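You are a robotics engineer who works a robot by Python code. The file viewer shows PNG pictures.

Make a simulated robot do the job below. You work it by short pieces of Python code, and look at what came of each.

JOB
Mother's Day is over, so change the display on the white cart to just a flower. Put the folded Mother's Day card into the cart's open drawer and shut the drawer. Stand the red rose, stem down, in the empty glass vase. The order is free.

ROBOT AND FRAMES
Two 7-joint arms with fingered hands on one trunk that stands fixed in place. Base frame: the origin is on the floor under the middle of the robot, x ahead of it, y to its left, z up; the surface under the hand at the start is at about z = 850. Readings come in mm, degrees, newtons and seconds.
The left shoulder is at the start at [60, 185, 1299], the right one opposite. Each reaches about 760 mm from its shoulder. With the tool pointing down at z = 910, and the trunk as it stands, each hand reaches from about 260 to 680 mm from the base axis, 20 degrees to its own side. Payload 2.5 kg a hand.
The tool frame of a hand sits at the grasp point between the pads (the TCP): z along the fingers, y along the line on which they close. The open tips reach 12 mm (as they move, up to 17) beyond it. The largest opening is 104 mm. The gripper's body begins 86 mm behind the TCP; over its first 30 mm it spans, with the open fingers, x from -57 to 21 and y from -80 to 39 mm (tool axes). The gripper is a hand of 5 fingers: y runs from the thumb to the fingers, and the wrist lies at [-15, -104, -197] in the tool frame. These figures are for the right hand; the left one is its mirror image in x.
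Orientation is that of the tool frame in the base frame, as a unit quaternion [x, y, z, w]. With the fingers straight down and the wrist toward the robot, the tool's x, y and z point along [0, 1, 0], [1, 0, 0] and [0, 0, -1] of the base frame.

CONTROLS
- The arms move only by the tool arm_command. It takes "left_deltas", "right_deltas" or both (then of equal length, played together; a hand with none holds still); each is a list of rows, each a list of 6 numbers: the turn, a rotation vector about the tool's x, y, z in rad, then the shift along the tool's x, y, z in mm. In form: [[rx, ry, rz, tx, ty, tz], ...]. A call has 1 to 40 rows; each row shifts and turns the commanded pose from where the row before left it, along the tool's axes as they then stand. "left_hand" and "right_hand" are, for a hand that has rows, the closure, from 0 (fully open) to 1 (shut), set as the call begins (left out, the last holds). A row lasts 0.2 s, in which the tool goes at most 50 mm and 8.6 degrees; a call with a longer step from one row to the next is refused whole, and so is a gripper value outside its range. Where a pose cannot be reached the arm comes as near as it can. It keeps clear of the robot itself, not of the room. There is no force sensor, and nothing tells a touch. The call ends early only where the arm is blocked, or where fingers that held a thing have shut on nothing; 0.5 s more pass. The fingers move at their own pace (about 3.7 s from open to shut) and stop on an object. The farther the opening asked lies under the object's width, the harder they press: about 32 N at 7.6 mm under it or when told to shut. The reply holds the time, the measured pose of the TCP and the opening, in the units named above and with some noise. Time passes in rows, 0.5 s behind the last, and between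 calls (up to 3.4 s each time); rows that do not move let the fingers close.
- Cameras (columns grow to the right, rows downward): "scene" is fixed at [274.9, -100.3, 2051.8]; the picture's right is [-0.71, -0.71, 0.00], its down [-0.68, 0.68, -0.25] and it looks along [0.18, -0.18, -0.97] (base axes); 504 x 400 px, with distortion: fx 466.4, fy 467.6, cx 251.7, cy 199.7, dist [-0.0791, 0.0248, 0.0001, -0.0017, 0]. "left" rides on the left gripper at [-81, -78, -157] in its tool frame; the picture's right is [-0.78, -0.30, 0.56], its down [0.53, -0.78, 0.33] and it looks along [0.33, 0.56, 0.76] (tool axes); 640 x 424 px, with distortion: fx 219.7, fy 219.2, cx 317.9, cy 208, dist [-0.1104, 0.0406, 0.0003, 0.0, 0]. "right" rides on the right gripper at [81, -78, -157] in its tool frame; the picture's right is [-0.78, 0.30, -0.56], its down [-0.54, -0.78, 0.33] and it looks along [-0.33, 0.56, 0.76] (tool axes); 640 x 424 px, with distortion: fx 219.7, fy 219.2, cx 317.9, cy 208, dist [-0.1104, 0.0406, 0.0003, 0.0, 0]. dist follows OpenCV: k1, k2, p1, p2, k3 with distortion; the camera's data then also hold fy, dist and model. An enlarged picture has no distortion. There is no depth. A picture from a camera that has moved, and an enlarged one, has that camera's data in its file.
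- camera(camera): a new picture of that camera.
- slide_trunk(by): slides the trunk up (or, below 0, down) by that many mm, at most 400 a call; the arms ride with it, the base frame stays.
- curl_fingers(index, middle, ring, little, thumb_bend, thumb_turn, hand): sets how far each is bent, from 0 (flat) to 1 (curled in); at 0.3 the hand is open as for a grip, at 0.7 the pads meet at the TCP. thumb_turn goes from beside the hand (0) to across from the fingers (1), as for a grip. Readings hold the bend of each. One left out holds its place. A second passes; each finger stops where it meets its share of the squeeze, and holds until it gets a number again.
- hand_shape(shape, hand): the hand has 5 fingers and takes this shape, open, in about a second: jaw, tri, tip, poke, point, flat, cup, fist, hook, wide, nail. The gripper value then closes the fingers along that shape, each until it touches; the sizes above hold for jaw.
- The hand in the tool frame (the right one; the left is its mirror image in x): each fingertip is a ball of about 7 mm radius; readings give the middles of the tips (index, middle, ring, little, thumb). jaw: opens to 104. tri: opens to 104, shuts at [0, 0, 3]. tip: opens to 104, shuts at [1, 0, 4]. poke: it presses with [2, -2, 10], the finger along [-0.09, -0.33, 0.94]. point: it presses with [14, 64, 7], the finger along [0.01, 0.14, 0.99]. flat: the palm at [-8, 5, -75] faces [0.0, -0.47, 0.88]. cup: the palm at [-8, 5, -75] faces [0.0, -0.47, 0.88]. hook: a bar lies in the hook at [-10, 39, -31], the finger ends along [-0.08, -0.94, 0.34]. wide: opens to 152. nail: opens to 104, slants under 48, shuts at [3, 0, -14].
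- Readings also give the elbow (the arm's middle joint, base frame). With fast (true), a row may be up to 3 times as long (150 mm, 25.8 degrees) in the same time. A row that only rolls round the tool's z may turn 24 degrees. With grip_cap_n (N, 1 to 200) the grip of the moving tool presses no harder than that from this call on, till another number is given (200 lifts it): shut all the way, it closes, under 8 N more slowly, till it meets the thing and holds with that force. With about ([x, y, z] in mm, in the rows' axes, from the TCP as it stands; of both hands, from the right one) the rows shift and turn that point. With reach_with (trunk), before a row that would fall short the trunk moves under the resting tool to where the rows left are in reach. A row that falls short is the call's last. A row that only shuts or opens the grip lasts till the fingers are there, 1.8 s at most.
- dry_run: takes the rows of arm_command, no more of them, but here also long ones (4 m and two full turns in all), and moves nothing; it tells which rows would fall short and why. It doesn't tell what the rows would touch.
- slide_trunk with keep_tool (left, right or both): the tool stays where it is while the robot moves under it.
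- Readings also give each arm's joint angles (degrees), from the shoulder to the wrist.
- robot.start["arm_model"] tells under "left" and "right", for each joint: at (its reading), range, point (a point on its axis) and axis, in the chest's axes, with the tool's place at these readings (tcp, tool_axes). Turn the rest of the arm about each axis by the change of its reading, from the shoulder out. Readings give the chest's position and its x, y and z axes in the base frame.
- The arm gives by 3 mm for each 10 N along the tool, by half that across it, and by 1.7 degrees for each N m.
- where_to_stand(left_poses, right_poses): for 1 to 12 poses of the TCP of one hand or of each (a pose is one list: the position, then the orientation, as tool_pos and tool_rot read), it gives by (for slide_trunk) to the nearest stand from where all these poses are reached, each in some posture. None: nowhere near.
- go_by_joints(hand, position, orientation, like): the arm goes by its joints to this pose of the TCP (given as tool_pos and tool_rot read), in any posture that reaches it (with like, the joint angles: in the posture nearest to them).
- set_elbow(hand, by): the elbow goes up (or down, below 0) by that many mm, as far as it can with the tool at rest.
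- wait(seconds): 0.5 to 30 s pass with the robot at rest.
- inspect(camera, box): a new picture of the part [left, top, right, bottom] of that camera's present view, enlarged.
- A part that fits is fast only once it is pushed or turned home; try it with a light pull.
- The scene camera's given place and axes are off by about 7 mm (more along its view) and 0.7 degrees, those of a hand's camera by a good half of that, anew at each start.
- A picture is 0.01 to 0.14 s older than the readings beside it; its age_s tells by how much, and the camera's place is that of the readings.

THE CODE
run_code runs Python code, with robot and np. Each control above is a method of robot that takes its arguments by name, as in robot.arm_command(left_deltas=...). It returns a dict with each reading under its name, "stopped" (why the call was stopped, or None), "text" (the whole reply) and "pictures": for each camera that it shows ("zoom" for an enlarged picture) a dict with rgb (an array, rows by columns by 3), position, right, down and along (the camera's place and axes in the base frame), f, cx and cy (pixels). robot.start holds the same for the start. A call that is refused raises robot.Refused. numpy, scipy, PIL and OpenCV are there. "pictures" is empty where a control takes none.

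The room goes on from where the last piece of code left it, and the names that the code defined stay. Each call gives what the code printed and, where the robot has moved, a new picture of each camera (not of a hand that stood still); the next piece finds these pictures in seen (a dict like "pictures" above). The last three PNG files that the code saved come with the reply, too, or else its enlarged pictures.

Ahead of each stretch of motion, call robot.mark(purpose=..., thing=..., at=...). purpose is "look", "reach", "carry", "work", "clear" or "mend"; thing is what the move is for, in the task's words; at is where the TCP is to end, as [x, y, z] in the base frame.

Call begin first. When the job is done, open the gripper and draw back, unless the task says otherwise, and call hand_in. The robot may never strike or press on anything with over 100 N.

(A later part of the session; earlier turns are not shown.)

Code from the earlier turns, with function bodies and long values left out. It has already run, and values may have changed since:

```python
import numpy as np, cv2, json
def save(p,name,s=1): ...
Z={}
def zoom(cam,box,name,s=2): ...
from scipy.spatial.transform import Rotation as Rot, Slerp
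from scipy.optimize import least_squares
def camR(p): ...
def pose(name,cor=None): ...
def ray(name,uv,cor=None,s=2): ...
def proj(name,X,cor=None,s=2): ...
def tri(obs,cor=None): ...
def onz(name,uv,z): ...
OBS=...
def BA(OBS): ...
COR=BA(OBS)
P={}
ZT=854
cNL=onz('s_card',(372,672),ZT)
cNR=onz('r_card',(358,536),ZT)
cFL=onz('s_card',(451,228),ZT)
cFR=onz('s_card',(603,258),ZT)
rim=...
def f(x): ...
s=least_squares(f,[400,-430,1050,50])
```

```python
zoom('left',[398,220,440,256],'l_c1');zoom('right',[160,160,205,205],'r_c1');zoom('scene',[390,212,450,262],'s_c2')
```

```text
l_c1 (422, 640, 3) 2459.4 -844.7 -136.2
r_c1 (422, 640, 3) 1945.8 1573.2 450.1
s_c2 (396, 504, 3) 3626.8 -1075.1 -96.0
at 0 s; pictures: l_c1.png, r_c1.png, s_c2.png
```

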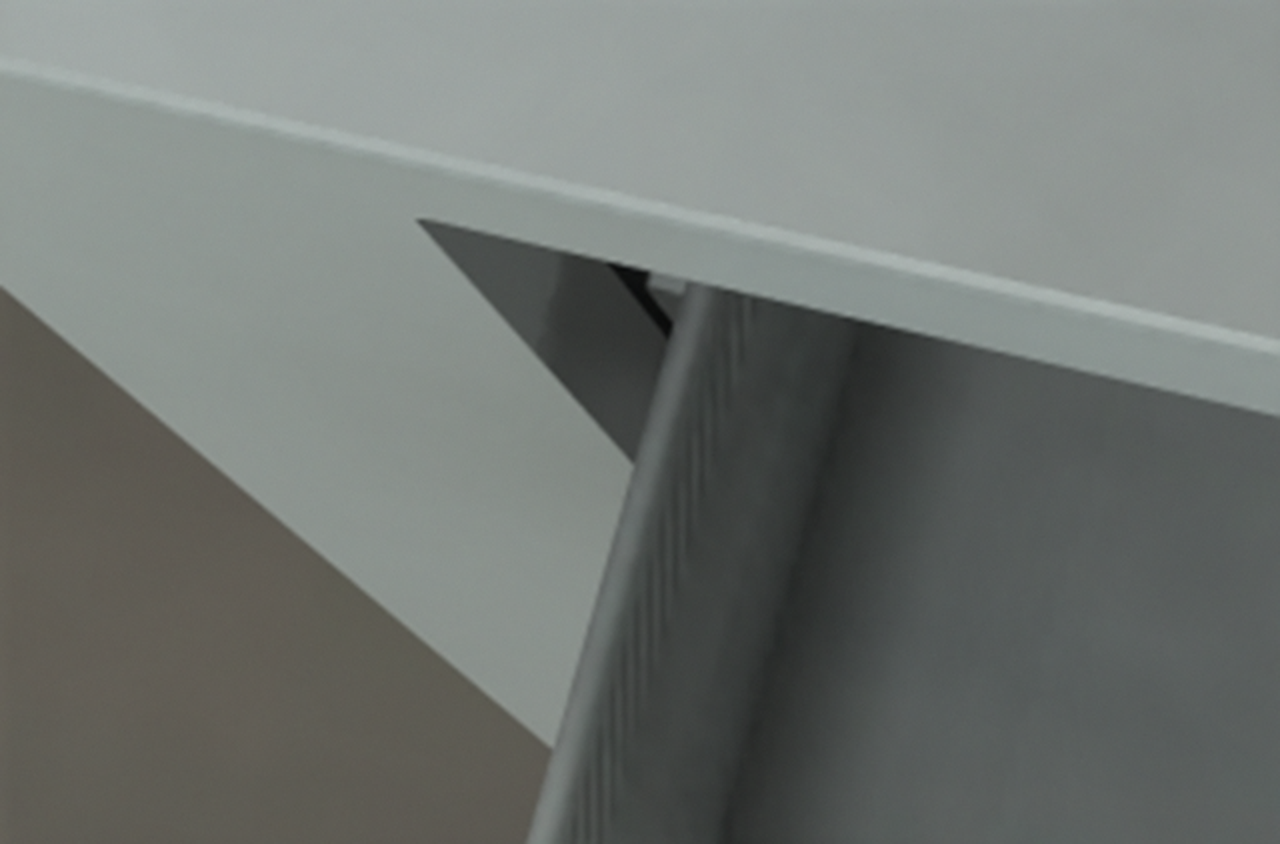

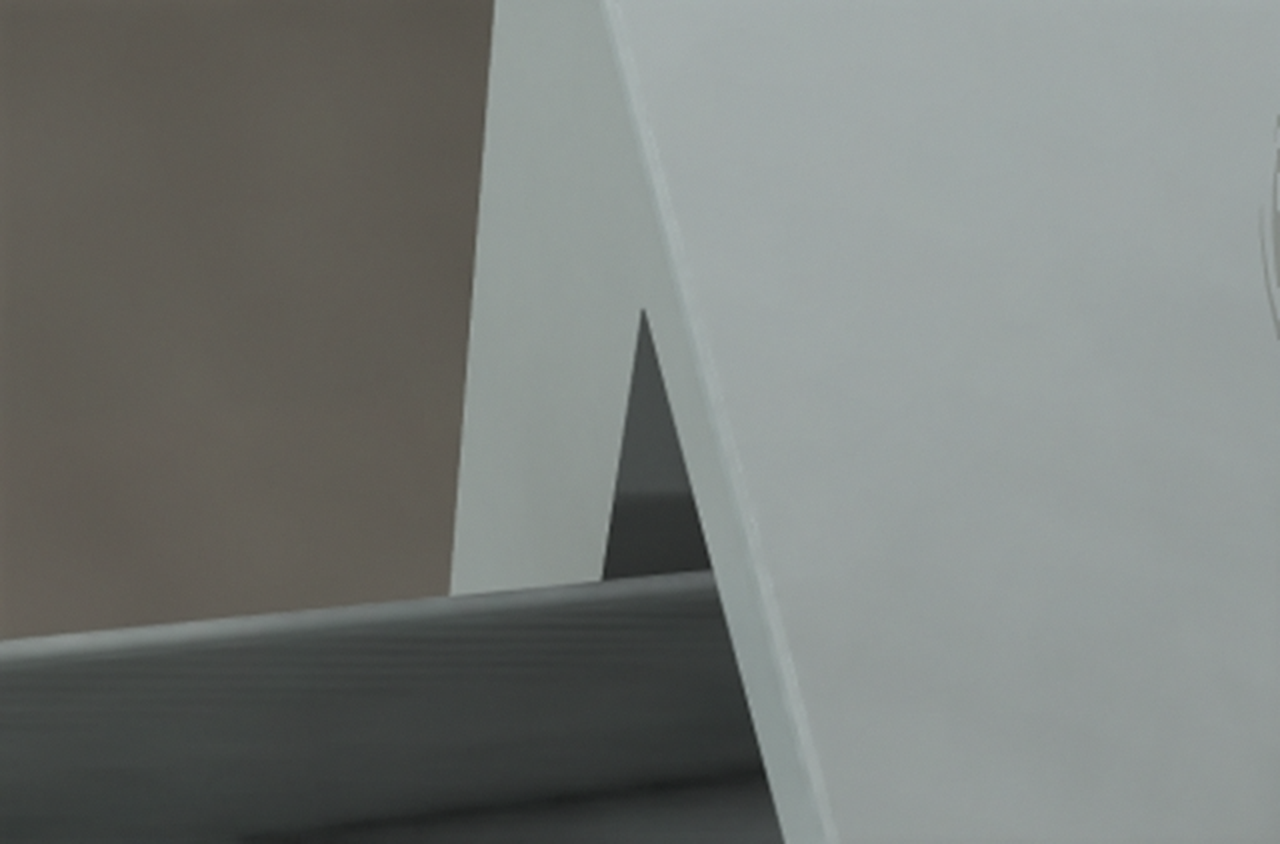

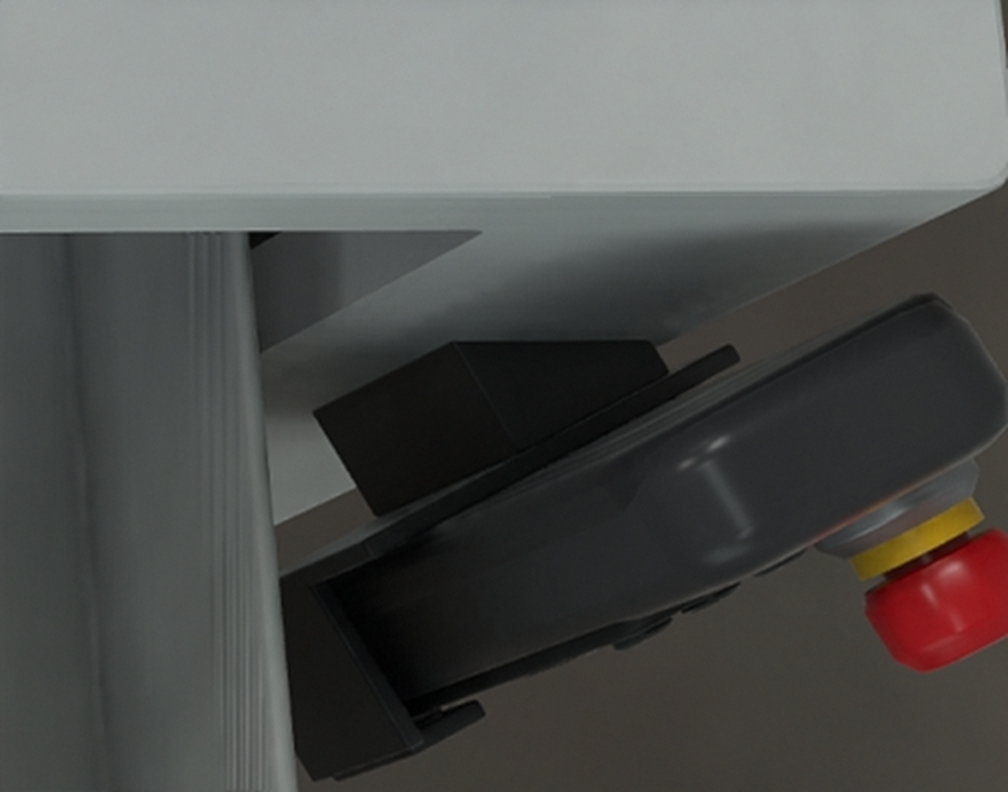

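```python
zoom('scene',[130,205,200,260],'s_c1');zoom('right',[215,370,270,424],'r_c2');zoom('right',[52,175,110,225],'r_c3')
```

```text
s_c1 (396, 504, 3) 3329.9 873.0 -37.3
r_c2 (422, 640, 3) 1498.1 872.1 -1171.5
r_c3 (422, 640, 3) 1712.5 2306.9 279.3
at 0 s; pictures: s_c1.png, r_c2.png, r_c3.png
```

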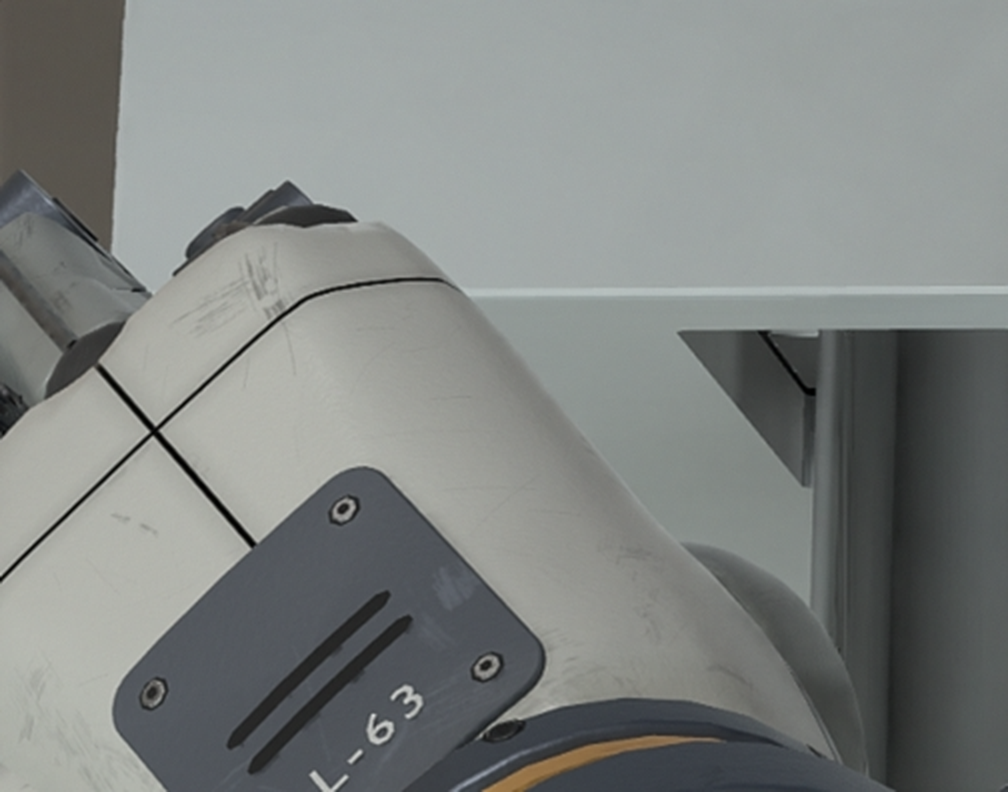

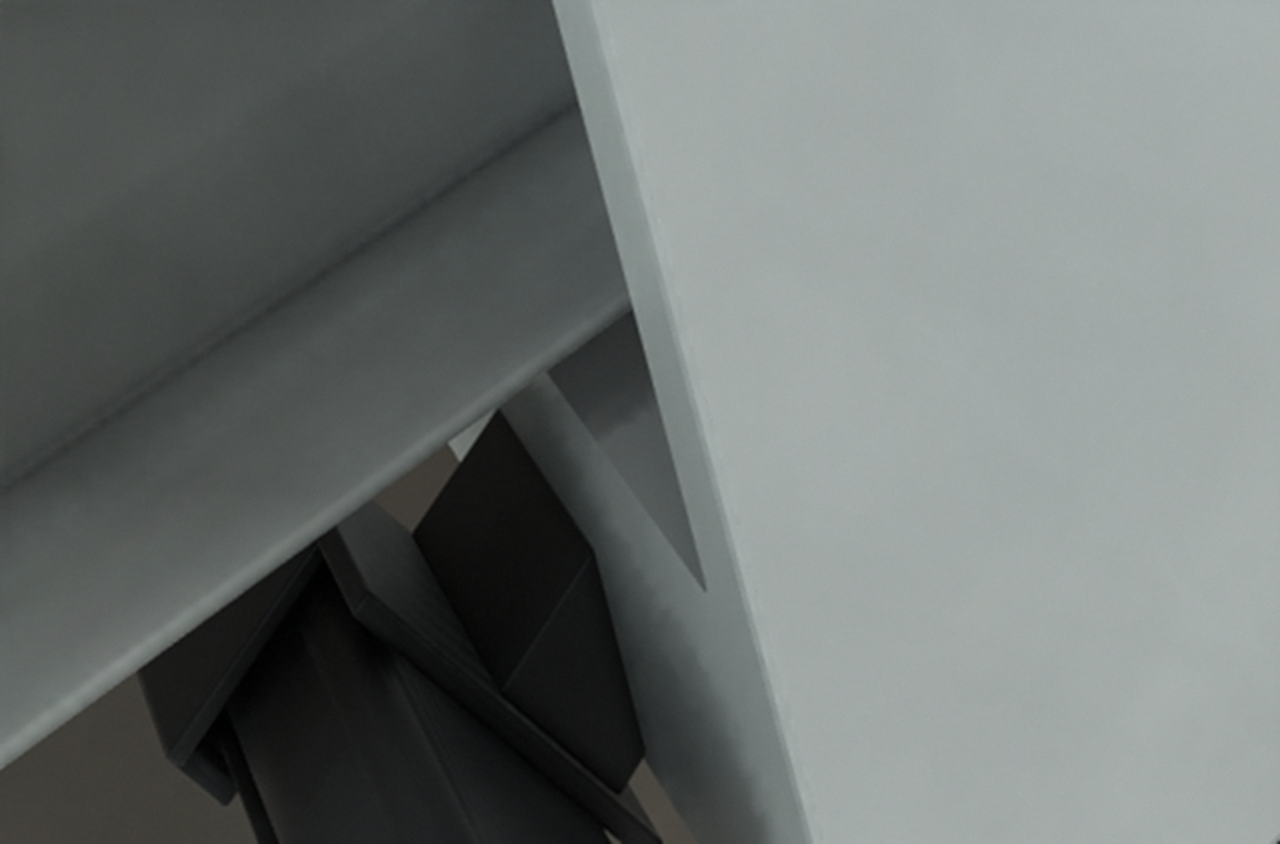

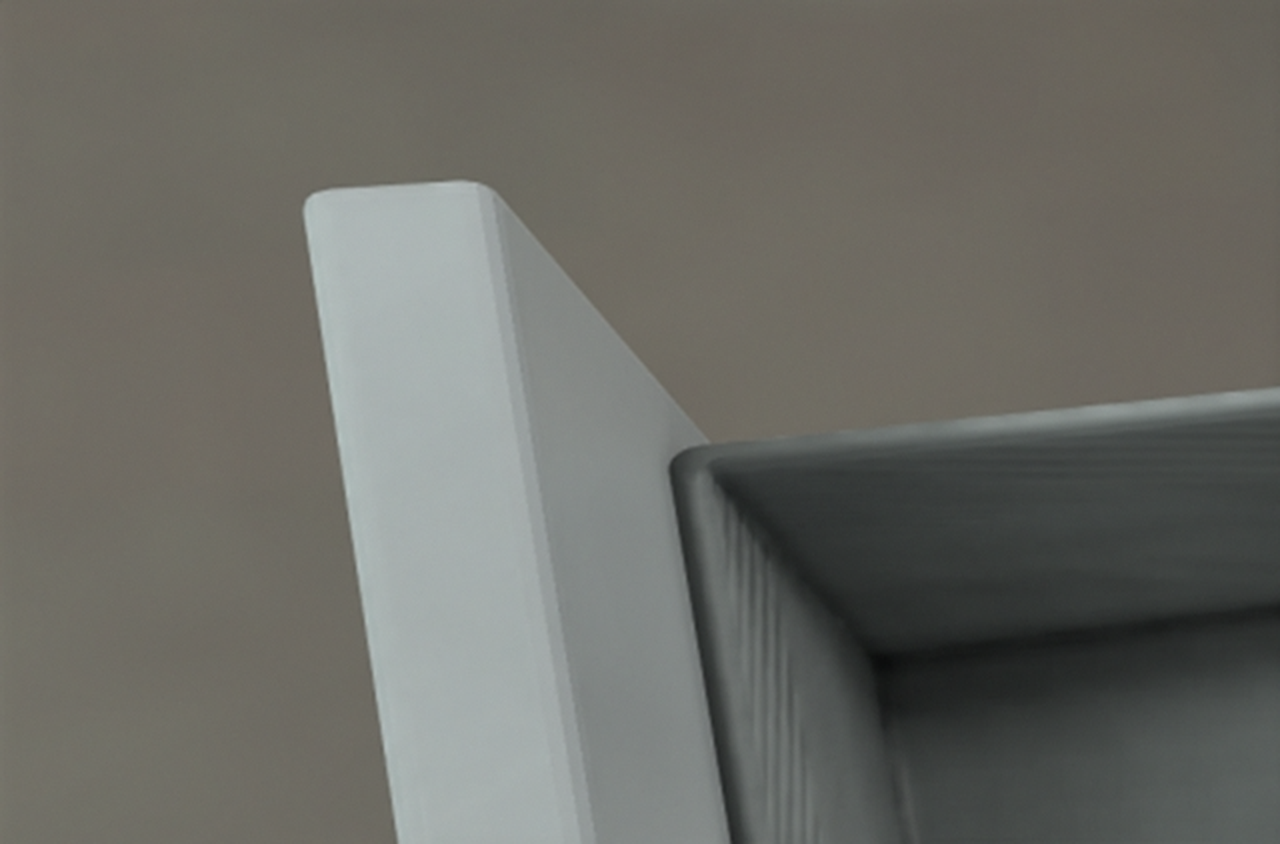

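```python
OBS['opL']={'l_c1':(415,218),'r_c1':(643,307),'s_c1':(677,331)}
OBS['opR']={'s_c2':(485,231),'r_c2':(708,594)}
OBS['brk2']={'s_drawer':(833,23),'r_drawer':(1056,592)}
OBS['ring3']={'s_drawer':(232,95),'r_drawer':(862,144)}
OBS['scrC']={'s_drawer':(162,1),'r_rose':(126,531)}
LEVEL=[['scrA','scrB','scrC'],['ring1','ring2','ring3'],['cal1','cal2','cal3','cal4'],['opL','opR'],['brk','brk2']]
def BA(OBS,extra=None):
    keys=list(OBS); X0=np.array([tri(OBS[k])[0] for k in keys])
    def f(x):
        cor={'s':x[:6],'r':x[6:12],'l':x[12:18]};X=x[18:].reshape(-1,3);r=[];D=dict(zip(keys,X))
        for k,P in zip(keys,X):
            for n,uv in OBS[k].items(): r+=list((proj(n,P,cor)-uv)/np.hypot(1.0,2*Z[n]['f']*0.0006))
        r+=list(x[:3]/np.radians(.4))+list(x[3:6]/np.array([4,4,7]))
        for c in (x[6:12],x[12:18]): r+=list(c[:3]/np.radians(.25))+list(c[3:]/np.array([2.3,2.3,4]))
        for g in LEVEL:
            zz=np.array([D[k][2] for k in g]); r+=list((zz-zz.mean())/.7)
        r.append((D['brk'][2]-850)/5)
        return np.array(r)
    s=least_squares(f,np.r_[COR['s'],COR['r'],COR['l'],X0.ravel()],x_scale='jac',loss='soft_l1')
    return {'s':s.x[:6],'r':s.x[6:12],'l':s.x[12:18]},dict(zip(keys,s.x[18:].reshape(-1,3)))
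COR,P=BA(OBS)
for k,c in COR.items(): print(k,np.round(np.degrees(c[:3]),2).tolist(),c[3:])
U=P['opR']-P['opL'];U[2]=0;U/=np.linalg.norm(U);W=np.cross([0,0,1],U);print(U.round(4).tolist(),W.round(4).tolist())
UP=np.array([0,0,1.])
cart=lambda X:np.array([X@U,X@W,X[2]])
base=lambda u,w,z:u*U+w*W+z*UP
for k,o in OBS.items(): print(k,P[k],cart(P[k]),tri(o)[1])
ZT=P['brk'][2]
cNL=onz('s_card',(372,672),ZT);cNR=onz('r_card',(358,536),ZT);cFL=onz('s_card',(451,228),ZT);cFR=onz('s_card',(603,258),ZT)
print(cNL,cNR,cFL,cFR,(cFL+cFR)/2,(cNL+cNR)/2)
for z in (970,975,980,985,990):
    print(z,'far',onz('s_card',(593,77),z),'near',onz('r_card',(548,407),z),'mid',onz('s_card',(545,357),z))
s=least_squares(f,[400,-430,1050,50]);print('rim',s.x);RIM=s.x
print('tray',cart(tri({'r_c3':(690,460),'l_drawer':(226,349)})[0]),'traybot',cart(tri({'r_c3':(880,658),'l_drawer':(260,347)})[0]))
print('key',cart(tri({'r_key':(461,434),'s_drawer':(520,592),'l_drawer':(848,763)})[0]))
print('handle',cart(tri({'r_key':(520,105),'s_drawer':(380,590),'l_drawer':(592,597)})[0]),cart(tri({'r_key':(590,600),'s_drawer':(587,590),'l_drawer':(945,778)})[0]))
```

```text
s [-0.14, 0.18, 0.29] [ 1.1  1.3 -3.3]
r [0.23, -0.03, 0.11] [-1.2  0.3  0.9]
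l [-0.16, 0.18, -0.09] [-0.1 -1.5 -0.1]
[-0.7078, -0.7065, 0.0] [0.7065, -0.7078, 0.0]
scrA [ 786.8 -283.8  857.3] [-356.4  756.7  857.3] [0.1 0.4 0.5]
scrB [ 693.9 -376.7  857.4] [-225.   756.8  857.4] [0.2 0.2 0.3]
stemend [ 909.4 -336.8  854.6] [-405.7  880.9  854.6] [0.1 0.1 0.2]
calyx [ 672.3 -467.6  884.8] [-145.5  805.9  884.8] [0.4 0.4 0.4]
brk [ 570.1 -527.6  851. ] [-30.8 776.1 851. ] [0.3 0.4 0.2]
ring1 [ 465.2 -320.4  855.5] [-102.9  555.5  855.5] [0.1 0.  0. ]
ring2 [ 535.6 -339.4  855.6] [-139.3  618.6  855.6] [0.5 0.4 0.3]
cal1 [ 372.8 -257.1  666.9] [-82.2 445.3 666.9] [0.4 0.5 0.1]
cal2 [ 296.3 -181.   666.9] [-81.9 337.5 666.9] [0.8 0.6 0.3]
cal3 [ 483.5 -146.6  666.9] [-238.7  445.3  666.9] [0.3 0.3]
cal4 [407.9 -69.8 667. ] [-239.4  337.6  667. ] [0.2 0.2]
allen [ 312.7 -393.9  659.3] [ 57.  499.7 659.3] [0.4 0.2 0.3]
marker [ 105.5 -382.2  655.5] [195.3 345.  655.5] [0.2 0.2]
frontLo [402.6  46.9 816. ] [-318.1  251.3  816. ] [0. 0.]
frontLi [413.4  35.2 817. ] [-317.5  267.2  817. ] [0.1 0.1]
opL [ 581.3 -128.5  818.1] [-320.6  501.6  818.1] [0.2 0.1 0.1]
opR [ 115.  -593.9  818.1] [338.2 501.6 818.1] [0.1 0.1]
brk2 [ 254.8 -604.8  851. ] [246.9 608.  851. ] [0.4 0.4]
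ring3 [ 517.  -268.9  855.6] [-176.   555.6  855.6] [0.5 0.5]
scrC [ 600.7 -283.1  857.3] [-225.2  624.8  857.3] [0.5 0.5]
[ 438.6 -539.5  851. ] [ 381.  -571.8  851. ] [ 553.1 -715.4  851. ] [ 496.2 -751.5  851. ] [ 524.7 -733.5  851. ] [ 409.8 -555.7  851. ]
970 far [ 529.6 -743.8  970. ] near [ 413.6 -560.9  970. ] mid [ 462.1 -639.3  970. ]
975 far [ 528.5 -740.9  975. ] near [ 412.3 -558.2  975. ] mid [ 461.2 -636.8  975. ]
980 far [ 527.3 -737.9  980. ] near [ 410.9 -555.6  980. ] mid [ 460.4 -634.3  980. ]
985 far [ 526.1 -734.9  985. ] near [ 409.6 -553.   985. ] mid [ 459.5 -631.9  985. ]
990 far [ 524.9 -732.   990. ] near [ 408.3 -550.3  990. ] mid [ 458.6 -629.4  990. ]
rim [ 402.7 -408.6 1087.2   46.3]
tray [-298.8  272.5  754.2] traybot [-292.6  275.8  672. ]
key [ 22.2 222.7 777.3]
handle [-66.9 217.5 664.1] [ 81.3 219.1 678.2]
at 0 s; pictures: none, as the robot has not moved
```

```python
AM=robot.start['arm_model']
ST=dict(robot.start)
def rodr(a,t):
    K=np.array([[0,-a[2],a[1]],[a[2],0,-a[0]],[-a[1],a[0],0]]);return np.eye(3)+np.sin(t)*K+(1-np.cos(t))*K@K
_A={h:(np.array(AM[h]['at']),np.array(AM[h]['point']),np.array(AM[h]['axis'])/np.linalg.norm(AM[h]['axis'],axis=1)[:,None],np.array(AM[h]['tcp']),Rot.from_matrix(np.array(AM[h]['tool_axes']).T).as_matrix(),np.array(AM[h]['range'])) for h in AM}
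def fk(h,q,cz=1299):
    at,pt,ax,tcp,Rt,_=_A[h];R=np.eye(3);t=np.array([0,0,cz*1.]);pts=[]
    for i in range(7):
        pts.append(R@pt[i]+t)
        Ri=rodr(ax[i],np.radians(q[i]-at[i])); t=t+R@(pt[i]-Ri@pt[i]);R=R@Ri
    return R@tcp+t,R@Rt,np.array(pts)
def ik(h,p,R,q0,cz=1299,elb=None,wq=.02,we=.02):
    rg=_A[h][5];q0=np.clip(q0,rg[:,0]+1.1,rg[:,1]-1.1)
    def f(q):
        pp,RR,pts=fk(h,q,cz)
        r=[pp-p,200*Rot.from_matrix(RR@R.T).as_rotvec(),wq*(q-q0)]
        if elb is not None: r.append(we*(pts[3]-elb))
        return np.concatenate(r)
    s=least_squares(f,q0,bounds=(rg[:,0]+1,rg[:,1]-1),max_nfev=60)
    return s.x,np.linalg.norm(s.fun[:6]),fk(h,s.x,cz)[2]
def cur(h): return np.array(ST[h+'_tool_pos']),Rot.from_quat(ST[h+'_tool_rot']).as_matrix()
def deltas(p0,R0,poses):
    out=[]
    for p,R in poses:
        out.append(np.r_[Rot.from_matrix(R0.T@R).as_rotvec(),R0.T@(p-p0)].tolist());p0,R0=p,R
    return out
def yawR(y):
    y=np.array([y[0],y[1],0.]);y/=np.linalg.norm(y);z=-UP;return np.array([np.cross(y,z),y,z]).T
Rx=lambda d:Rot.from_euler('x',d,degrees=True).as_matrix()
Ry=lambda d:Rot.from_euler('y',d,degrees=True).as_matrix()
Rz=lambda d:Rot.from_euler('z',d,degrees=True).as_matrix()
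rN=np.array([410,-555.5,982]);rF=np.array([525.5,-734.5,982]);rd=(rF-rN)/np.linalg.norm(rF-rN);cC=(rN+rF)/2
cy_=np.cross(UP,rd);print(cC,rd.tolist(),cy_.tolist())
for phi in (25,35,45):
    Rg=yawR(cy_)@Ry(-phi); pg=cC-22*UP
    for cz in (1299,1220,1150):
        q,e,pts=ik('right',pg,Rg,ST['right_joint angles'],cz);print(phi,cz,q,round(e,1),pts[3],pts[5])
Rg=yawR(cy_)@Ry(-42)
r=robot.dry_run(right_deltas=deltas(*cur('right'),[(pg+100*UP,Rg),(pg,Rg)]));print(r)
```

```text
[ 467.8 -645.   982. ] [0.5421803295116916, -0.8402621556934441, 0.0] [0.8402621556934441, 0.5421803295116916, -0.0]
25 1299 [  53.4   55.3  -12.7    8.8   85.9  -54.7 -114.2] 20.4 [ 197.8 -404.6 1221. ] [ 330.9 -616.  1146.3]
25 1220 [  66.8   58.7  -15.3    9.    75.1  -64.3 -107.7] 8.1 [ 200.7 -413.  1180.8] [ 337.2 -632.2 1144.5]
25 1150 [  80.7   60.3  -22.8    9.4   69.5  -71.2 -102.4] 4.4 [ 201.4 -415.8 1145.5] [ 339.3 -637.2 1144.2]
35 1299 [  49.2   54.7   -6.6   10.    88.4  -50.5 -123.5] 2.1 [ 192.5 -404.  1210.9] [ 324.4 -614.1 1130.4]
35 1220 [ 36.   64.4  -7.   37.6  88.  -54.9 -98.9] 0.1 [ 145.9 -427.5 1135.7] [ 325.3 -616.7 1130.2]
35 1150 [ 42.6  69.6  -9.7  43.5  84.5 -61.8 -90.4] 0.1 [ 140.5 -436.8 1091.6] [ 325.3 -616.7 1130.2]
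45 1299 [ 48.5  70.8 -81.6  37.6  -2.2  24.8  36. ] 0.1 [ 142.4 -433.5 1230.2] [ 310.1 -593.2 1110. ]
45 1220 [ 13.7  66.1   3.5  53.6  91.3 -41.1 -97. ] 0.0 [ 105.  -432.4 1119.7] [ 310.2 -593.2 1110.1]
45 1150 [ 14.1  74.1   3.9  59.3  90.7 -46.  -87.7] 0.0 [  97.1 -445.  1084.4] [ 310.2 -593.2 1110.1]
{'stopped': None, 'text': 'every row is in reach\nright fingertips at the last pose, as now bent (base frame): [[516.0, -611.0, 954.0], [524.0, -621.0, 965.0], [529.0, -630.0, 979.0], [526.0, -629.0, 1004.0], [419.0, -677.0, 959.0]]', 'every row is in reach': '', 'right fingertips at the last pose, as now bent (base frame)': [[516.0, -611.0, 954.0], [524.0, -621.0, 965.0], [529.0, -630.0, 979.0], [526.0, -629.0, 1004.0], [419.0, -677.0, 959.0]], 'pictures': {}}
at 0 s; pictures: scene
```

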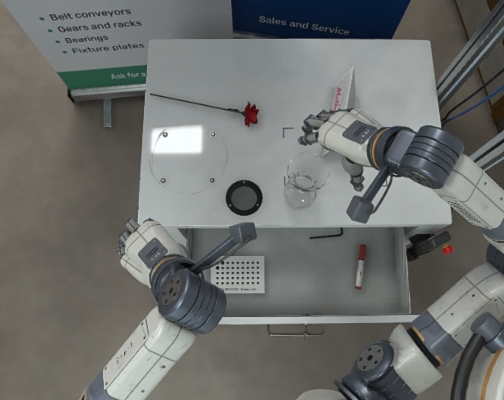

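```python
def segd(a,b,P):
    P=np.atleast_2d(P);d=b-a;t=np.clip((P-a)@d/(d@d),0,1);return np.linalg.norm(P-a-t[:,None]*d,axis=1).min()
ang=np.linspace(0,2*np.pi,24,endpoint=False)
VP=np.array([[RIM[0]+r*np.cos(a),RIM[1]+r*np.sin(a),z] for z,r in [(855,42),(890,45),(930,40),(970,32),(1010,34),(1050,40),(1088,47)] for a in ang])
rng=np.random.default_rng(0)
def sols(h,p,R,cz,n=12):
    rg=_A[h][5];out=[]
    for i in range(n):
        q0=rg.mean(1)+(rg[:,1]-rg[:,0])*rng.uniform(-.35,.35,7);q,e,pts=ik(h,p,R,q0,cz)
        if e<1: out.append((q,pts))
    return sorted(out,key=lambda s:s[1][3][2])
print('card grasp')
pg=cC-22*UP-25*rd;Rg=yawR(cy_)@Ry(-33)
for cz in (1299,1200,1120):
    q,e,pts=ik('right',pg,Rg,ST['right_joint angles'],cz);print(cz,q,round(e,1),pts[3],pts[5])
    pp=base(30,390,769);Rp=yawR(W)@Ry(-33)
    for q,pts in sols('right',pp,Rp,cz,6): print('   place',q,pts[3],pts[5])
sd=P['stemend']-P['calyx'];Ls=np.linalg.norm(sd);sd/=Ls;print(Ls,sd.tolist())
def roseR(phi,th,sd=sd):
    y=np.cross(sd,UP);y/=np.linalg.norm(y);z=np.cross(sd,y);return np.array([sd,y,z]).T@Rx(-th)@Ry(phi)
for phi in (15,25,35):
  for th in (20,30,40):
    R=roseR(phi,th);p=P['calyx']+52*sd;w=p+R@[-15,-104,-197];sh=np.array([60,-185,1050])
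    print(phi,th,w,np.linalg.norm((w-sh)[:2]).round(),segd(sh,w,VP).round(),'cam',p+R@[81,-78,-157])
```

```text
card grasp
1299 [  24.9   58.9   -2.2   37.3   91.9  -48.9 -104. ] 0.1 [ 137.1 -415.9 1180.6] [ 315.  -600.7 1133.7]
   place [-16.    0.   -5.9  89.8 -51.2 -77.1  53. ] [   4.9 -183.1 1034. ] [ 247.7 -156.3  942.6]
   place [-13.6 -22.   18.   89.8 -69.  -57.2  40.7] [  19.1  -89.7 1048.9] [ 247.7 -156.3  942.7]
   place [ -0.5  30.5 -47.   89.8 163.   97.2 -98. ] [  71.5 -309.4 1058.8] [ 247.7 -156.3  942.6]
1200 [ 20.6  70.5  -1.2  53.   91.5 -54.5 -86.7] 0.0 [ 110.4 -439.4 1122.5] [ 315.  -600.8 1133.7]
   place [-19.  -22.    9.1 114.7 -62.  -72.   23.8] [ -3.3 -86.8 955.8] [ 247.7 -156.4  942.7]
   place [  30.8   50.5  -83.6  114.7   15.5 -114.   103.6] [ 157.7 -380.8 1040.6] [ 247.7 -156.5  942.7]
   place [  31.    50.5  -83.8  114.7   15.6 -114.   103.7] [ 158.1 -380.8 1040.8] [ 247.7 -156.4  942.7]
   place [  41.9   50.5  -97.   114.7 -157.2  111.7  -68.9] [ 183.4 -380.6 1059.2] [ 247.8 -156.3  942.7]
   place [  65.3   44.1 -125.9  114.7 -141.8  102.7  -53.1] [ 241.4 -361.4 1103.6] [ 247.8 -156.3  942.7]
1120 [ 32.9  75.8  -5.4  55.4  88.1 -63.9 -80.1] 0.0 [ 113.7 -446.3 1073.6] [ 315.  -600.8 1133.6]
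   place [-17.1  -9.5  -2.3 130.1 -57.  -95.6  16.9] [   1.  -139.9  859.7] [ 247.7 -156.3  942.6]
272.4994558692651 [0.870226101546288, 0.4799958807600896, -0.11095263241985574]
15 20 [ 596.1 -325.2 1025. ] 554.0 91.0 cam [ 699.5 -301.5 1009.5]
15 30 [ 582.7 -307.8  995. ] 537.0 105.0 cam [ 686.7 -284.   984.7]
15 40 [ 571.6 -295.4  961.8] 523.0 115.0 cam [ 675.8 -270.8  956.4]
25 20 [ 569.9 -345.3 1015.2] 534.0 75.0 cam [ 672.6 -314.8 1016.6]
25 30 [ 557.6 -329.7  986.3] 518.0 85.0 cam [ 659.5 -296.8  991.4]
25 40 [ 547.6 -319.   954.4] 506.0 93.0 cam [ 648.3 -283.1  962.8]
35 20 [ 546.6 -365.7 1000.2] 519.0 56.0 cam [ 646.  -330.1 1018.6]
35 30 [ 535.9 -352.8  972.7] 505.0 66.0 cam [ 632.9 -312.2  993.6]
35 40 [ 527.5 -344.4  942.8] 494.0 69.0 cam [ 621.9 -298.7  965.1]
at 0 s; pictures: none, as the robot has not moved
```

```python
from scipy.interpolate import PchipInterpolator, CubicSpline
from scipy.spatial.transform import RotationSpline
def path(way,v=40,w=7.5,e0=True,e1=True):
    """smooth path through (p,R) poses -> list of poses, one per row"""
    ps=np.array([a for a,b in way]);Rs=Rot.from_matrix([b for a,b in way])
    seg=[max(np.linalg.norm(ps[i+1]-ps[i])/v,np.degrees((Rs[i].inv()*Rs[i+1]).magnitude())/w,.05) for i in range(len(way)-1)]
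    t=np.r_[0,np.cumsum(seg)];fp=PchipInterpolator(t,ps)
    Q=Rs.as_quat()
    for i in range(1,len(Q)):
        if Q[i]@Q[i-1]<0: Q[i]*=-1
    fq=PchipInterpolator(t,Q);fr=lambda x:Rot.from_quat(fq(x))
    tt=np.linspace(0,t[-1],600);PP=fp(tt);RR=fr(tt)
    ds=np.maximum(np.linalg.norm(np.diff(PP,axis=0),axis=1)/v,np.degrees((RR[:-1].inv()*RR[1:]).magnitude())/w);S=np.r_[0,np.cumsum(ds)]
    sm=(S[1:]+S[:-1])/2;sp=np.ones_like(sm)
    if e0: sp=np.minimum(sp,np.sqrt(.06+sm/1.5))
    if e1: sp=np.minimum(sp,np.sqrt(.03+(S[-1]-sm)/2.5))
    T=np.r_[0,np.cumsum(ds/sp)];n=int(np.ceil(T[-1]));ti=np.interp(np.linspace(0,T[-1],n+1)[1:],T,tt)
    return list(zip(fp(ti),fr(ti).as_matrix()))
def show(r,h='right'):
    ST.update({k:v for k,v in r.items() if k!='pictures'})
    print('stopped',r['stopped'],'| t',r.get('clock'),'chest',r.get('chest position'))
    for k in ('tool_pos','tool_rot','width','bend','fingertips','joint angles','elbow'): print(' ',k,r.get(h+'_'+k))
    extra=[l for l in r['text'].split('\n') if not l.startswith(('left_','right_','clock','chest','trunk travel'))]
    if extra: print(extra)
def play(h,poses,grip=None,start=None,**kw):
    a={h+'_deltas':deltas(*(start or cur(h)),poses)}
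    if grip is not None:a[h+'_hand']=grip
    r=robot.arm_command(**a,**kw);show(r,h);return r
def dry(h,poses):
    r=robot.dry_run(**{h+'_deltas':deltas(*cur(h),poses)});print(r['text']);return r
def thin(ps,k): return ps[::-1][::k][::-1]
pg=cC-22*UP-25*rd;Rg=yawR(cy_)@Ry(-33)
ppre=pg+85*UP-25*rd
p0,R0=cur('right')
A=path([(p0,R0),(np.array([405,-545,1195.]),Slerp([0,1],Rot.from_matrix([R0,Rg]))(.7).as_matrix()),(ppre,Rg)],v=45)
for yaw in (-55,-68,-78):
    pp=base(50,388,769);Rp=Rz(yaw)@Rg
    B=path([(pg,Rg),(pg+45*UP+8*U-15*W,Rg),(base(175,600,1015),Rz(yaw*.2)@Rg),(base(140,430,1010),Rz(yaw*.75)@Rg),(base(60,388,960),Rp),(base(50,388,850),Rp),(pp,Rp)])
    print(yaw,len(A),len(B));dry('right',thin(A,2)+[(pg,Rg)]+B)
```

```text
-55 12 20
right hand would fall short: row 17, 18, 19, 20, 21, 22, 23 (row 17: joint 4 at its end (1 is at the shoulder); short by 17.0 mm and 3.0 degrees; another posture of the arm reaches the last pose; with reach_with the robot looks for a place from which the rows are in reach)
right fingertips at the last pose, as now bent (base frame): [[294.0, -328.0, 764.0], [289.0, -342.0, 772.0], [285.0, -353.0, 785.0], [282.0, -354.0, 809.0], [184.0, -288.0, 768.0]]
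-68 12 21
right hand would fall short: row 18, 19, 20, 21, 22, 23 (row 18: joint 4 at its end (1 is at the shoulder); short by 31.0 mm and 8.0 degrees; another posture of the arm reaches the last pose; with reach_with the robot looks for a place from which the rows are in reach)
right fingertips at the last pose, as now bent (base frame): [[288.0, -340.0, 764.0], [281.0, -352.0, 772.0], [274.0, -362.0, 785.0], [271.0, -363.0, 809.0], [190.0, -276.0, 768.0]]
-78 12 22
right hand would fall short: row 18, 19, 20, 21, 22, 23 (row 18: joint 4 at its end (1 is at the shoulder); short by 17.0 mm and 5.0 degrees; another posture of the arm reaches the last pose; with reach_with the robot looks for a place from which the rows are in reach)
right fingertips at the last pose, as now bent (base frame): [[282.0, -348.0, 764.0], [273.0, -359.0, 772.0], [264.0, -368.0, 785.0], [261.0, -368.0, 809.0], [197.0, -268.0, 768.0]]
at 0 s; pictures: scene
```

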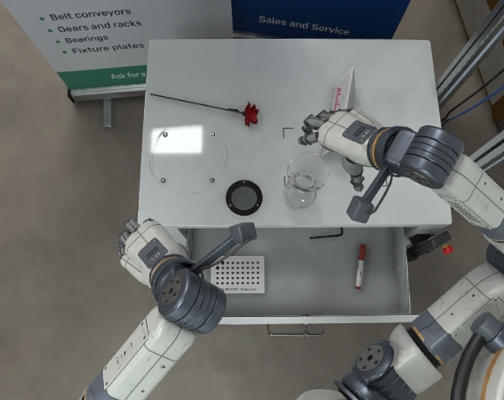

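```python
CARDW=np.array([cC+a*rd+s*34*b*cy_-131*b*UP for a in np.linspace(-106,106,15) for b in np.linspace(0,1,8) for s in (-1,1)])
def cardchk(B,pg,Rg):
    L=(CARDW-pg)@Rg;mv=1e9;mt=1e9;mf=1e9
    for p,R in B[2:]:
        X=p+L@R.T;mv=min(mv,np.linalg.norm(X[:,None]-VP[None],axis=2).min())
        w=X@W;z=X[:,2]
        mt=min(mt,np.hypot(np.maximum(501.6-w,0),np.maximum(z-851,0)).min());mf=min(mf,np.hypot(np.maximum(w-278,0),np.maximum(z-818,0)).min())
    print('clear vase %.0f top %.0f front %.0f'%(mv,mt,mf))
def track(h,poses,q,cz,every=2):
    for i,(p,R) in enumerate(poses):
        q,e,pts=ik(h,p,R,np.array(q),cz)
        if i%every==0 or i==len(poses)-1: print(i,p,q,round(e,1),'elb',pts[3],'vase',round(min(segd(pts[3],pts[5],VP),segd(pts[5],p,VP))))
    return q
for yaw in (-70,-78):
    pp=base(45,392,769);Rp=Rz(yaw)@Rg
    B=path([(pg,Rg),(pg+40*UP+8*U-15*W,Rg),(base(190,600,1000),Rz(yaw*.55)@Rg),(base(150,455,995),Rz(yaw*.97)@Rg),(base(70,400,950),Rp),(base(45,392,850),Rp),(pp,Rp)])
    cardchk(B,pg,Rg);print(yaw,len(A),len(B));dry('right',thin(A,2)+[(pg,Rg)]+B)
track('right',A+[(pg,Rg)]+B,ST['right_joint angles'],1299)
```

```text
clear vase 57 top 32 front 69
-70 12 21
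every row is in reach
right fingertips at the last pose, as now bent (base frame): [[294.0, -341.0, 764.0], [286.0, -353.0, 772.0], [278.0, -363.0, 785.0], [275.0, -363.0, 809.0], [198.0, -274.0, 768.0]]
clear vase 55 top 37 front 80
-78 12 22
every row is in reach
right fingertips at the last pose, as now bent (base frame): [[288.0, -347.0, 764.0], [279.0, -358.0, 772.0], [270.0, -367.0, 785.0], [267.0, -367.0, 809.0], [203.0, -267.0, 768.0]]
0 [ 355.7 -384.5 1328.3] [ 27.2 104.6  11.8 102.5 104.  -88.1  12.5] 0.0 elb [  44.3 -445.2 1372.2] vase 240
2 [ 371.6 -446.4 1293.1] [ 29.5  84.5  18.7  97.8  84.2 -99.   -7.4] 0.0 elb [  86.1 -454.4 1291.4] vase 205
4 [ 391.1 -510.2 1239.2] [ 19.7  72.2  30.9  91.1  71.4 -96.5 -32.9] 0.0 elb [ 100.6 -445.2 1236.3] vase 161
6 [ 411.6 -558.7 1171.7] [ 13.1  64.7  34.   83.1  66.6 -85.9 -54.6] 0.0 elb [ 100.  -433.9 1200.4] vase 133
8 [ 428.7 -588.9 1101.3] [ 11.5  59.1  31.8  73.6  65.8 -75.  -71.9] 0.0 elb [ 102.4 -422.1 1175.4] vase 135
10 [ 438.4 -600.9 1056.1] [ 12.7  55.8  29.   66.4  66.1 -68.6 -82. ] 0.0 elb [ 108.7 -413.9 1162.9] vase 140
12 [ 454.2 -624.   960. ] [  27.7   50.3   22.6   37.2   66.3  -57.8 -106.2] 0.0 elb [ 153.8 -397.6 1160. ] vase 152
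14 [ 437.2 -618.8 1000. ] [ 16.8  52.1  28.4  53.7  66.1 -63.5 -95.1] 0.0 elb [ 122.5 -403.9 1152.4] vase 155
16 [ 375.7 -599.7 1000. ] [ -4.1  41.5  45.3  82.7  52.6 -64.8 -72.5] 0.0 elb [  60.4 -374.7 1105.8] vase 141
18 [ 331.4 -582.8 1000. ] [ -9.4  31.3  50.5  99.7  36.1 -67.9 -54.5] 0.0 elb [  36.  -338.6 1077.4] vase 136
20 [ 289.8 -559.2 1000. ] [-10.8  21.3  51.9 113.4  19.5 -73.4 -40.3] 0.0 elb [  25.9 -297.8 1055.2] vase 135
22 [ 252.2 -518.9  999.3] [-10.7  10.2  49.2 126.    1.  -80.2 -28.3] 0.0 elb [  24.1 -247.9 1038.1] vase 136
24 [ 220.6 -459.1  996.9] [-10.5  -2.7  40.8 136.7 -21.4 -86.3 -17.4] 0.0 elb [  25.7 -185.5 1030.5] vase 145
26 [ 220.6 -382.8  983.3] [-14.2 -15.8  24.3 140.8 -42.8 -85.   -7.6] 0.0 elb [  13.6 -119.3 1040.5] vase 153
28 [ 236.1 -325.4  935.2] [-19.7 -22.   11.4 131.3 -56.5 -78.5   8.5] 0.0 elb [  -6.3  -87.6 1055.3] vase 146
30 [ 244.9 -309.5  858.8] [-20.3 -21.1  11.4 114.3 -59.9 -69.6  24.2] 0.0 elb [  -9.6  -91.7 1054.6] vase 144
32 [ 245.1 -309.2  798.3] [-18.3 -18.2  13.2  99.5 -62.  -63.2  35.7] 0.0 elb [  -2.4 -104.8 1048.1] vase 155
34 [ 245.1 -309.2  769. ] [-16.4 -16.6  13.9  91.3 -63.6 -60.5  41.8] 0.0 elb [   5.1 -112.6 1044. ] vase 167
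at 0 s; pictures: scene
```

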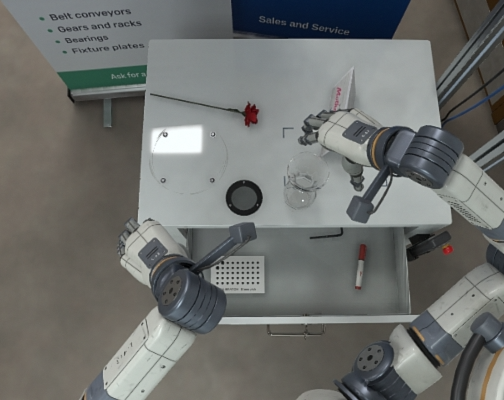

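```python
robot.mark(purpose='reach',thing="folded Mother's Day card",at=pg.round(1).tolist())
r=robot.hand_shape(shape='tri',hand='right');show(r)
p0,R0=cur('right')
A=path([(p0,R0),(np.array([405,-545,1195.]),Slerp([0,1],Rot.from_matrix([R0,Rg]))(.7).as_matrix()),(ppre,Rg)],v=45)
r=play('right',A,grip=0.45)
print(ppre,Rot.from_matrix(Rg).as_quat().round(3).tolist(),fk('right',ST['right_joint angles'],ST['chest position'][2])[0])
```

```text
stopped None | t 0.9 chest [-0.0, 0.0, 1299.0]
  tool_pos [351.9, -369.1, 1335.3]
  tool_rot [0.707, 0.707, 0.0, 0.0]
  width 102.1
  bend [0.31, 0.3, 0.92, 0.92, 0.3, 0.97]
  fingertips [[9.5, 57.9, 2.6], [-8.9, 58.9, 4.6], [-24.8, -7.2, -50.0], [-37.4, -9.3, -56.0], [-0.8, -59.5, 2.6]]
  joint angles [25.2, 107.5, 13.8, 103.5, 107.0, -87.3, 17.0]
  elbow [39.1, -440.7, 1384.6]
stopped None | t 3.9 chest [-0.0, 0.0, 1299.0]
  tool_pos [442.7, -601.6, 1045.8]
  tool_rot [0.457, 0.843, -0.137, 0.249]
  width 56.7
  bend [0.48, 0.48, 0.95, 0.96, 0.49, 1.0]
  fingertips [[9.5, 36.2, 4.7], [-9.3, 36.4, 5.2], [-25.5, -7.1, -54.9], [-36.9, -7.8, -62.4], [-0.7, -36.0, 3.0]]
  joint angles [15.0, 53.2, 30.2, 64.6, 63.2, -69.2, -85.4]
  elbow [117.3, -409.9, 1153.1]
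["right joints allow a turn about the tool's z of: [220.0, -50.0]"]
[ 440.6 -603.  1045. ] [0.459, 0.842, -0.136, 0.249] [ 440.7 -601.9 1044.7]
at 4 s; pictures: scene, right
```

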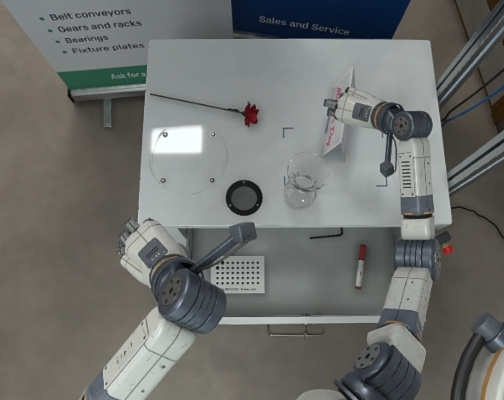

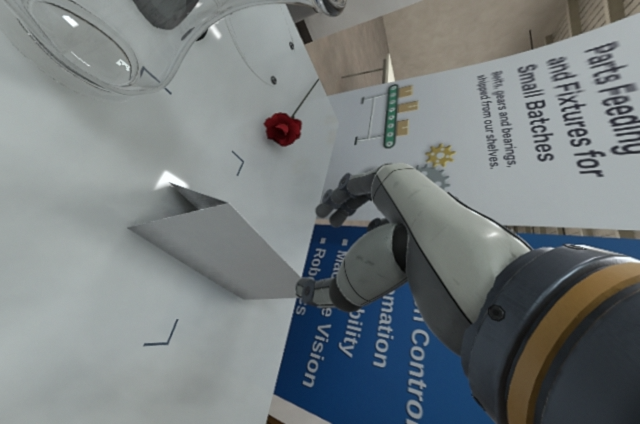

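```python
zoom('right',[115,140,320,360],'r2_card');zoom('scene',[305,60,395,195],'s2_card');zoom('right',[245,30,335,155],'r2_rose')
```

```text
r2_card (422, 640, 3) 390.2 512.3 130.6
s2_card (396, 504, 3) 1348.4 -35.7 409.0
r2_rose (422, 640, 3) 674.3 411.7 586.7
at 4 s; pictures: r2_card.png, s2_card.png, r2_rose.png
```

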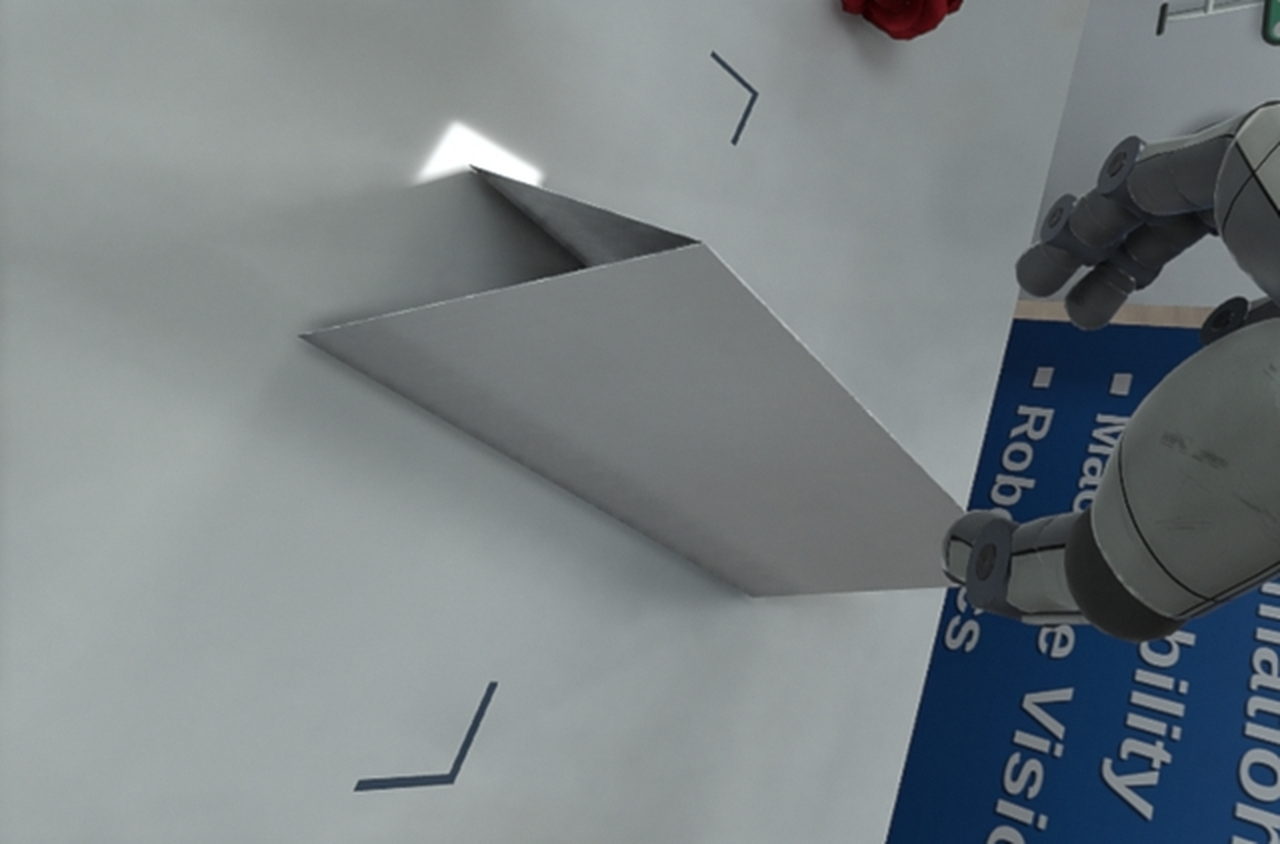

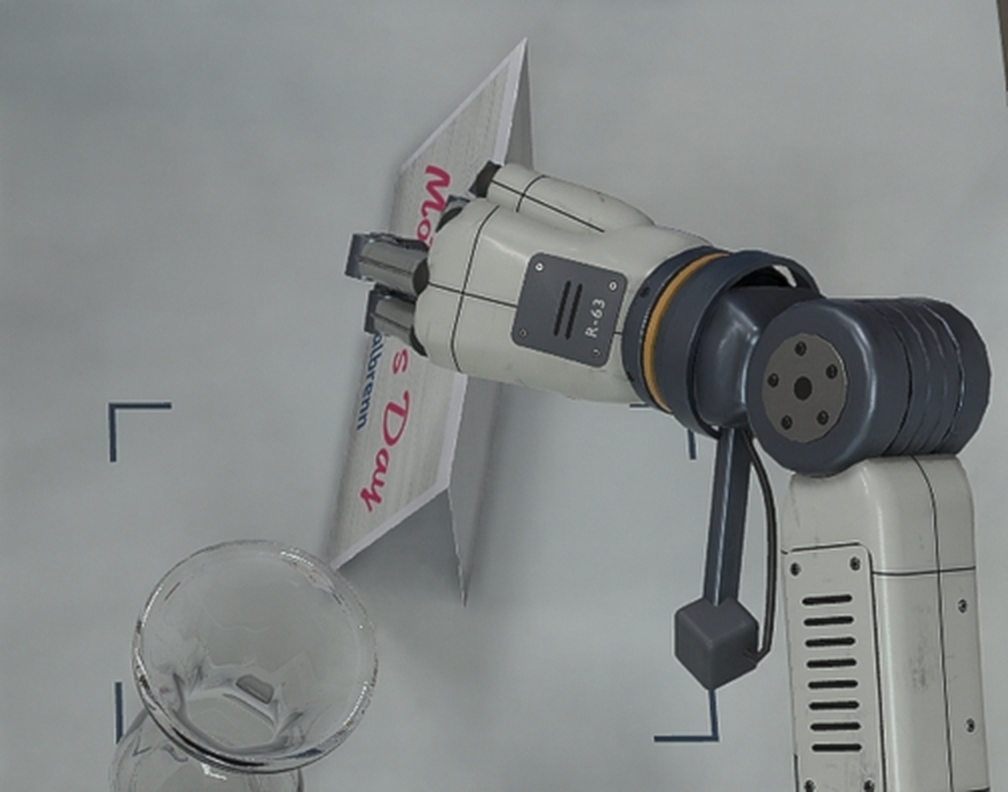

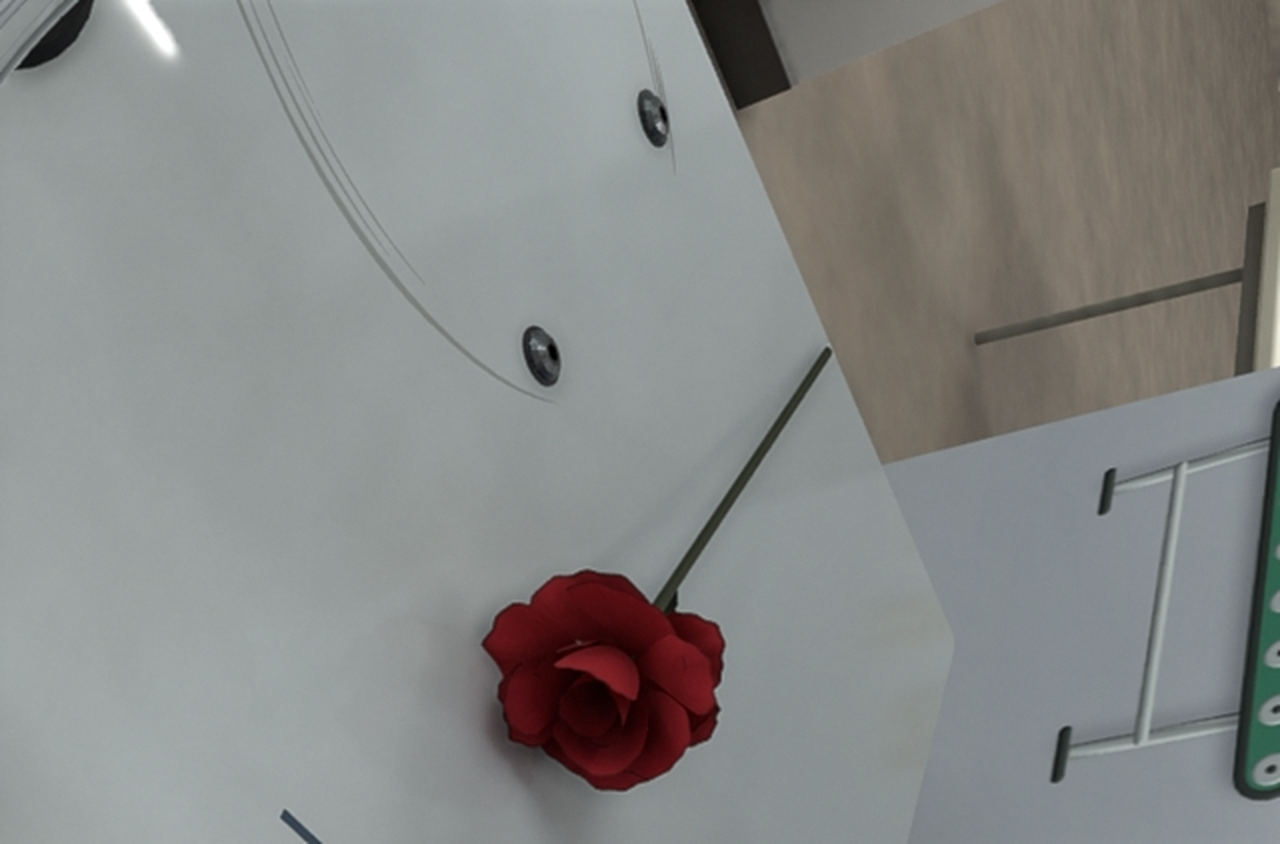

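```python
zoom('right',[0,0,360,130],'r2_vase');zoom('scene',[265,120,355,220],'s2_vase')
```

```text
r2_vase (422, 640, 3) 375.8 562.3 472.0
s2_vase (396, 504, 3) 1837.7 20.6 315.4
at 4 s; pictures: r2_vase.png, s2_vase.png
```

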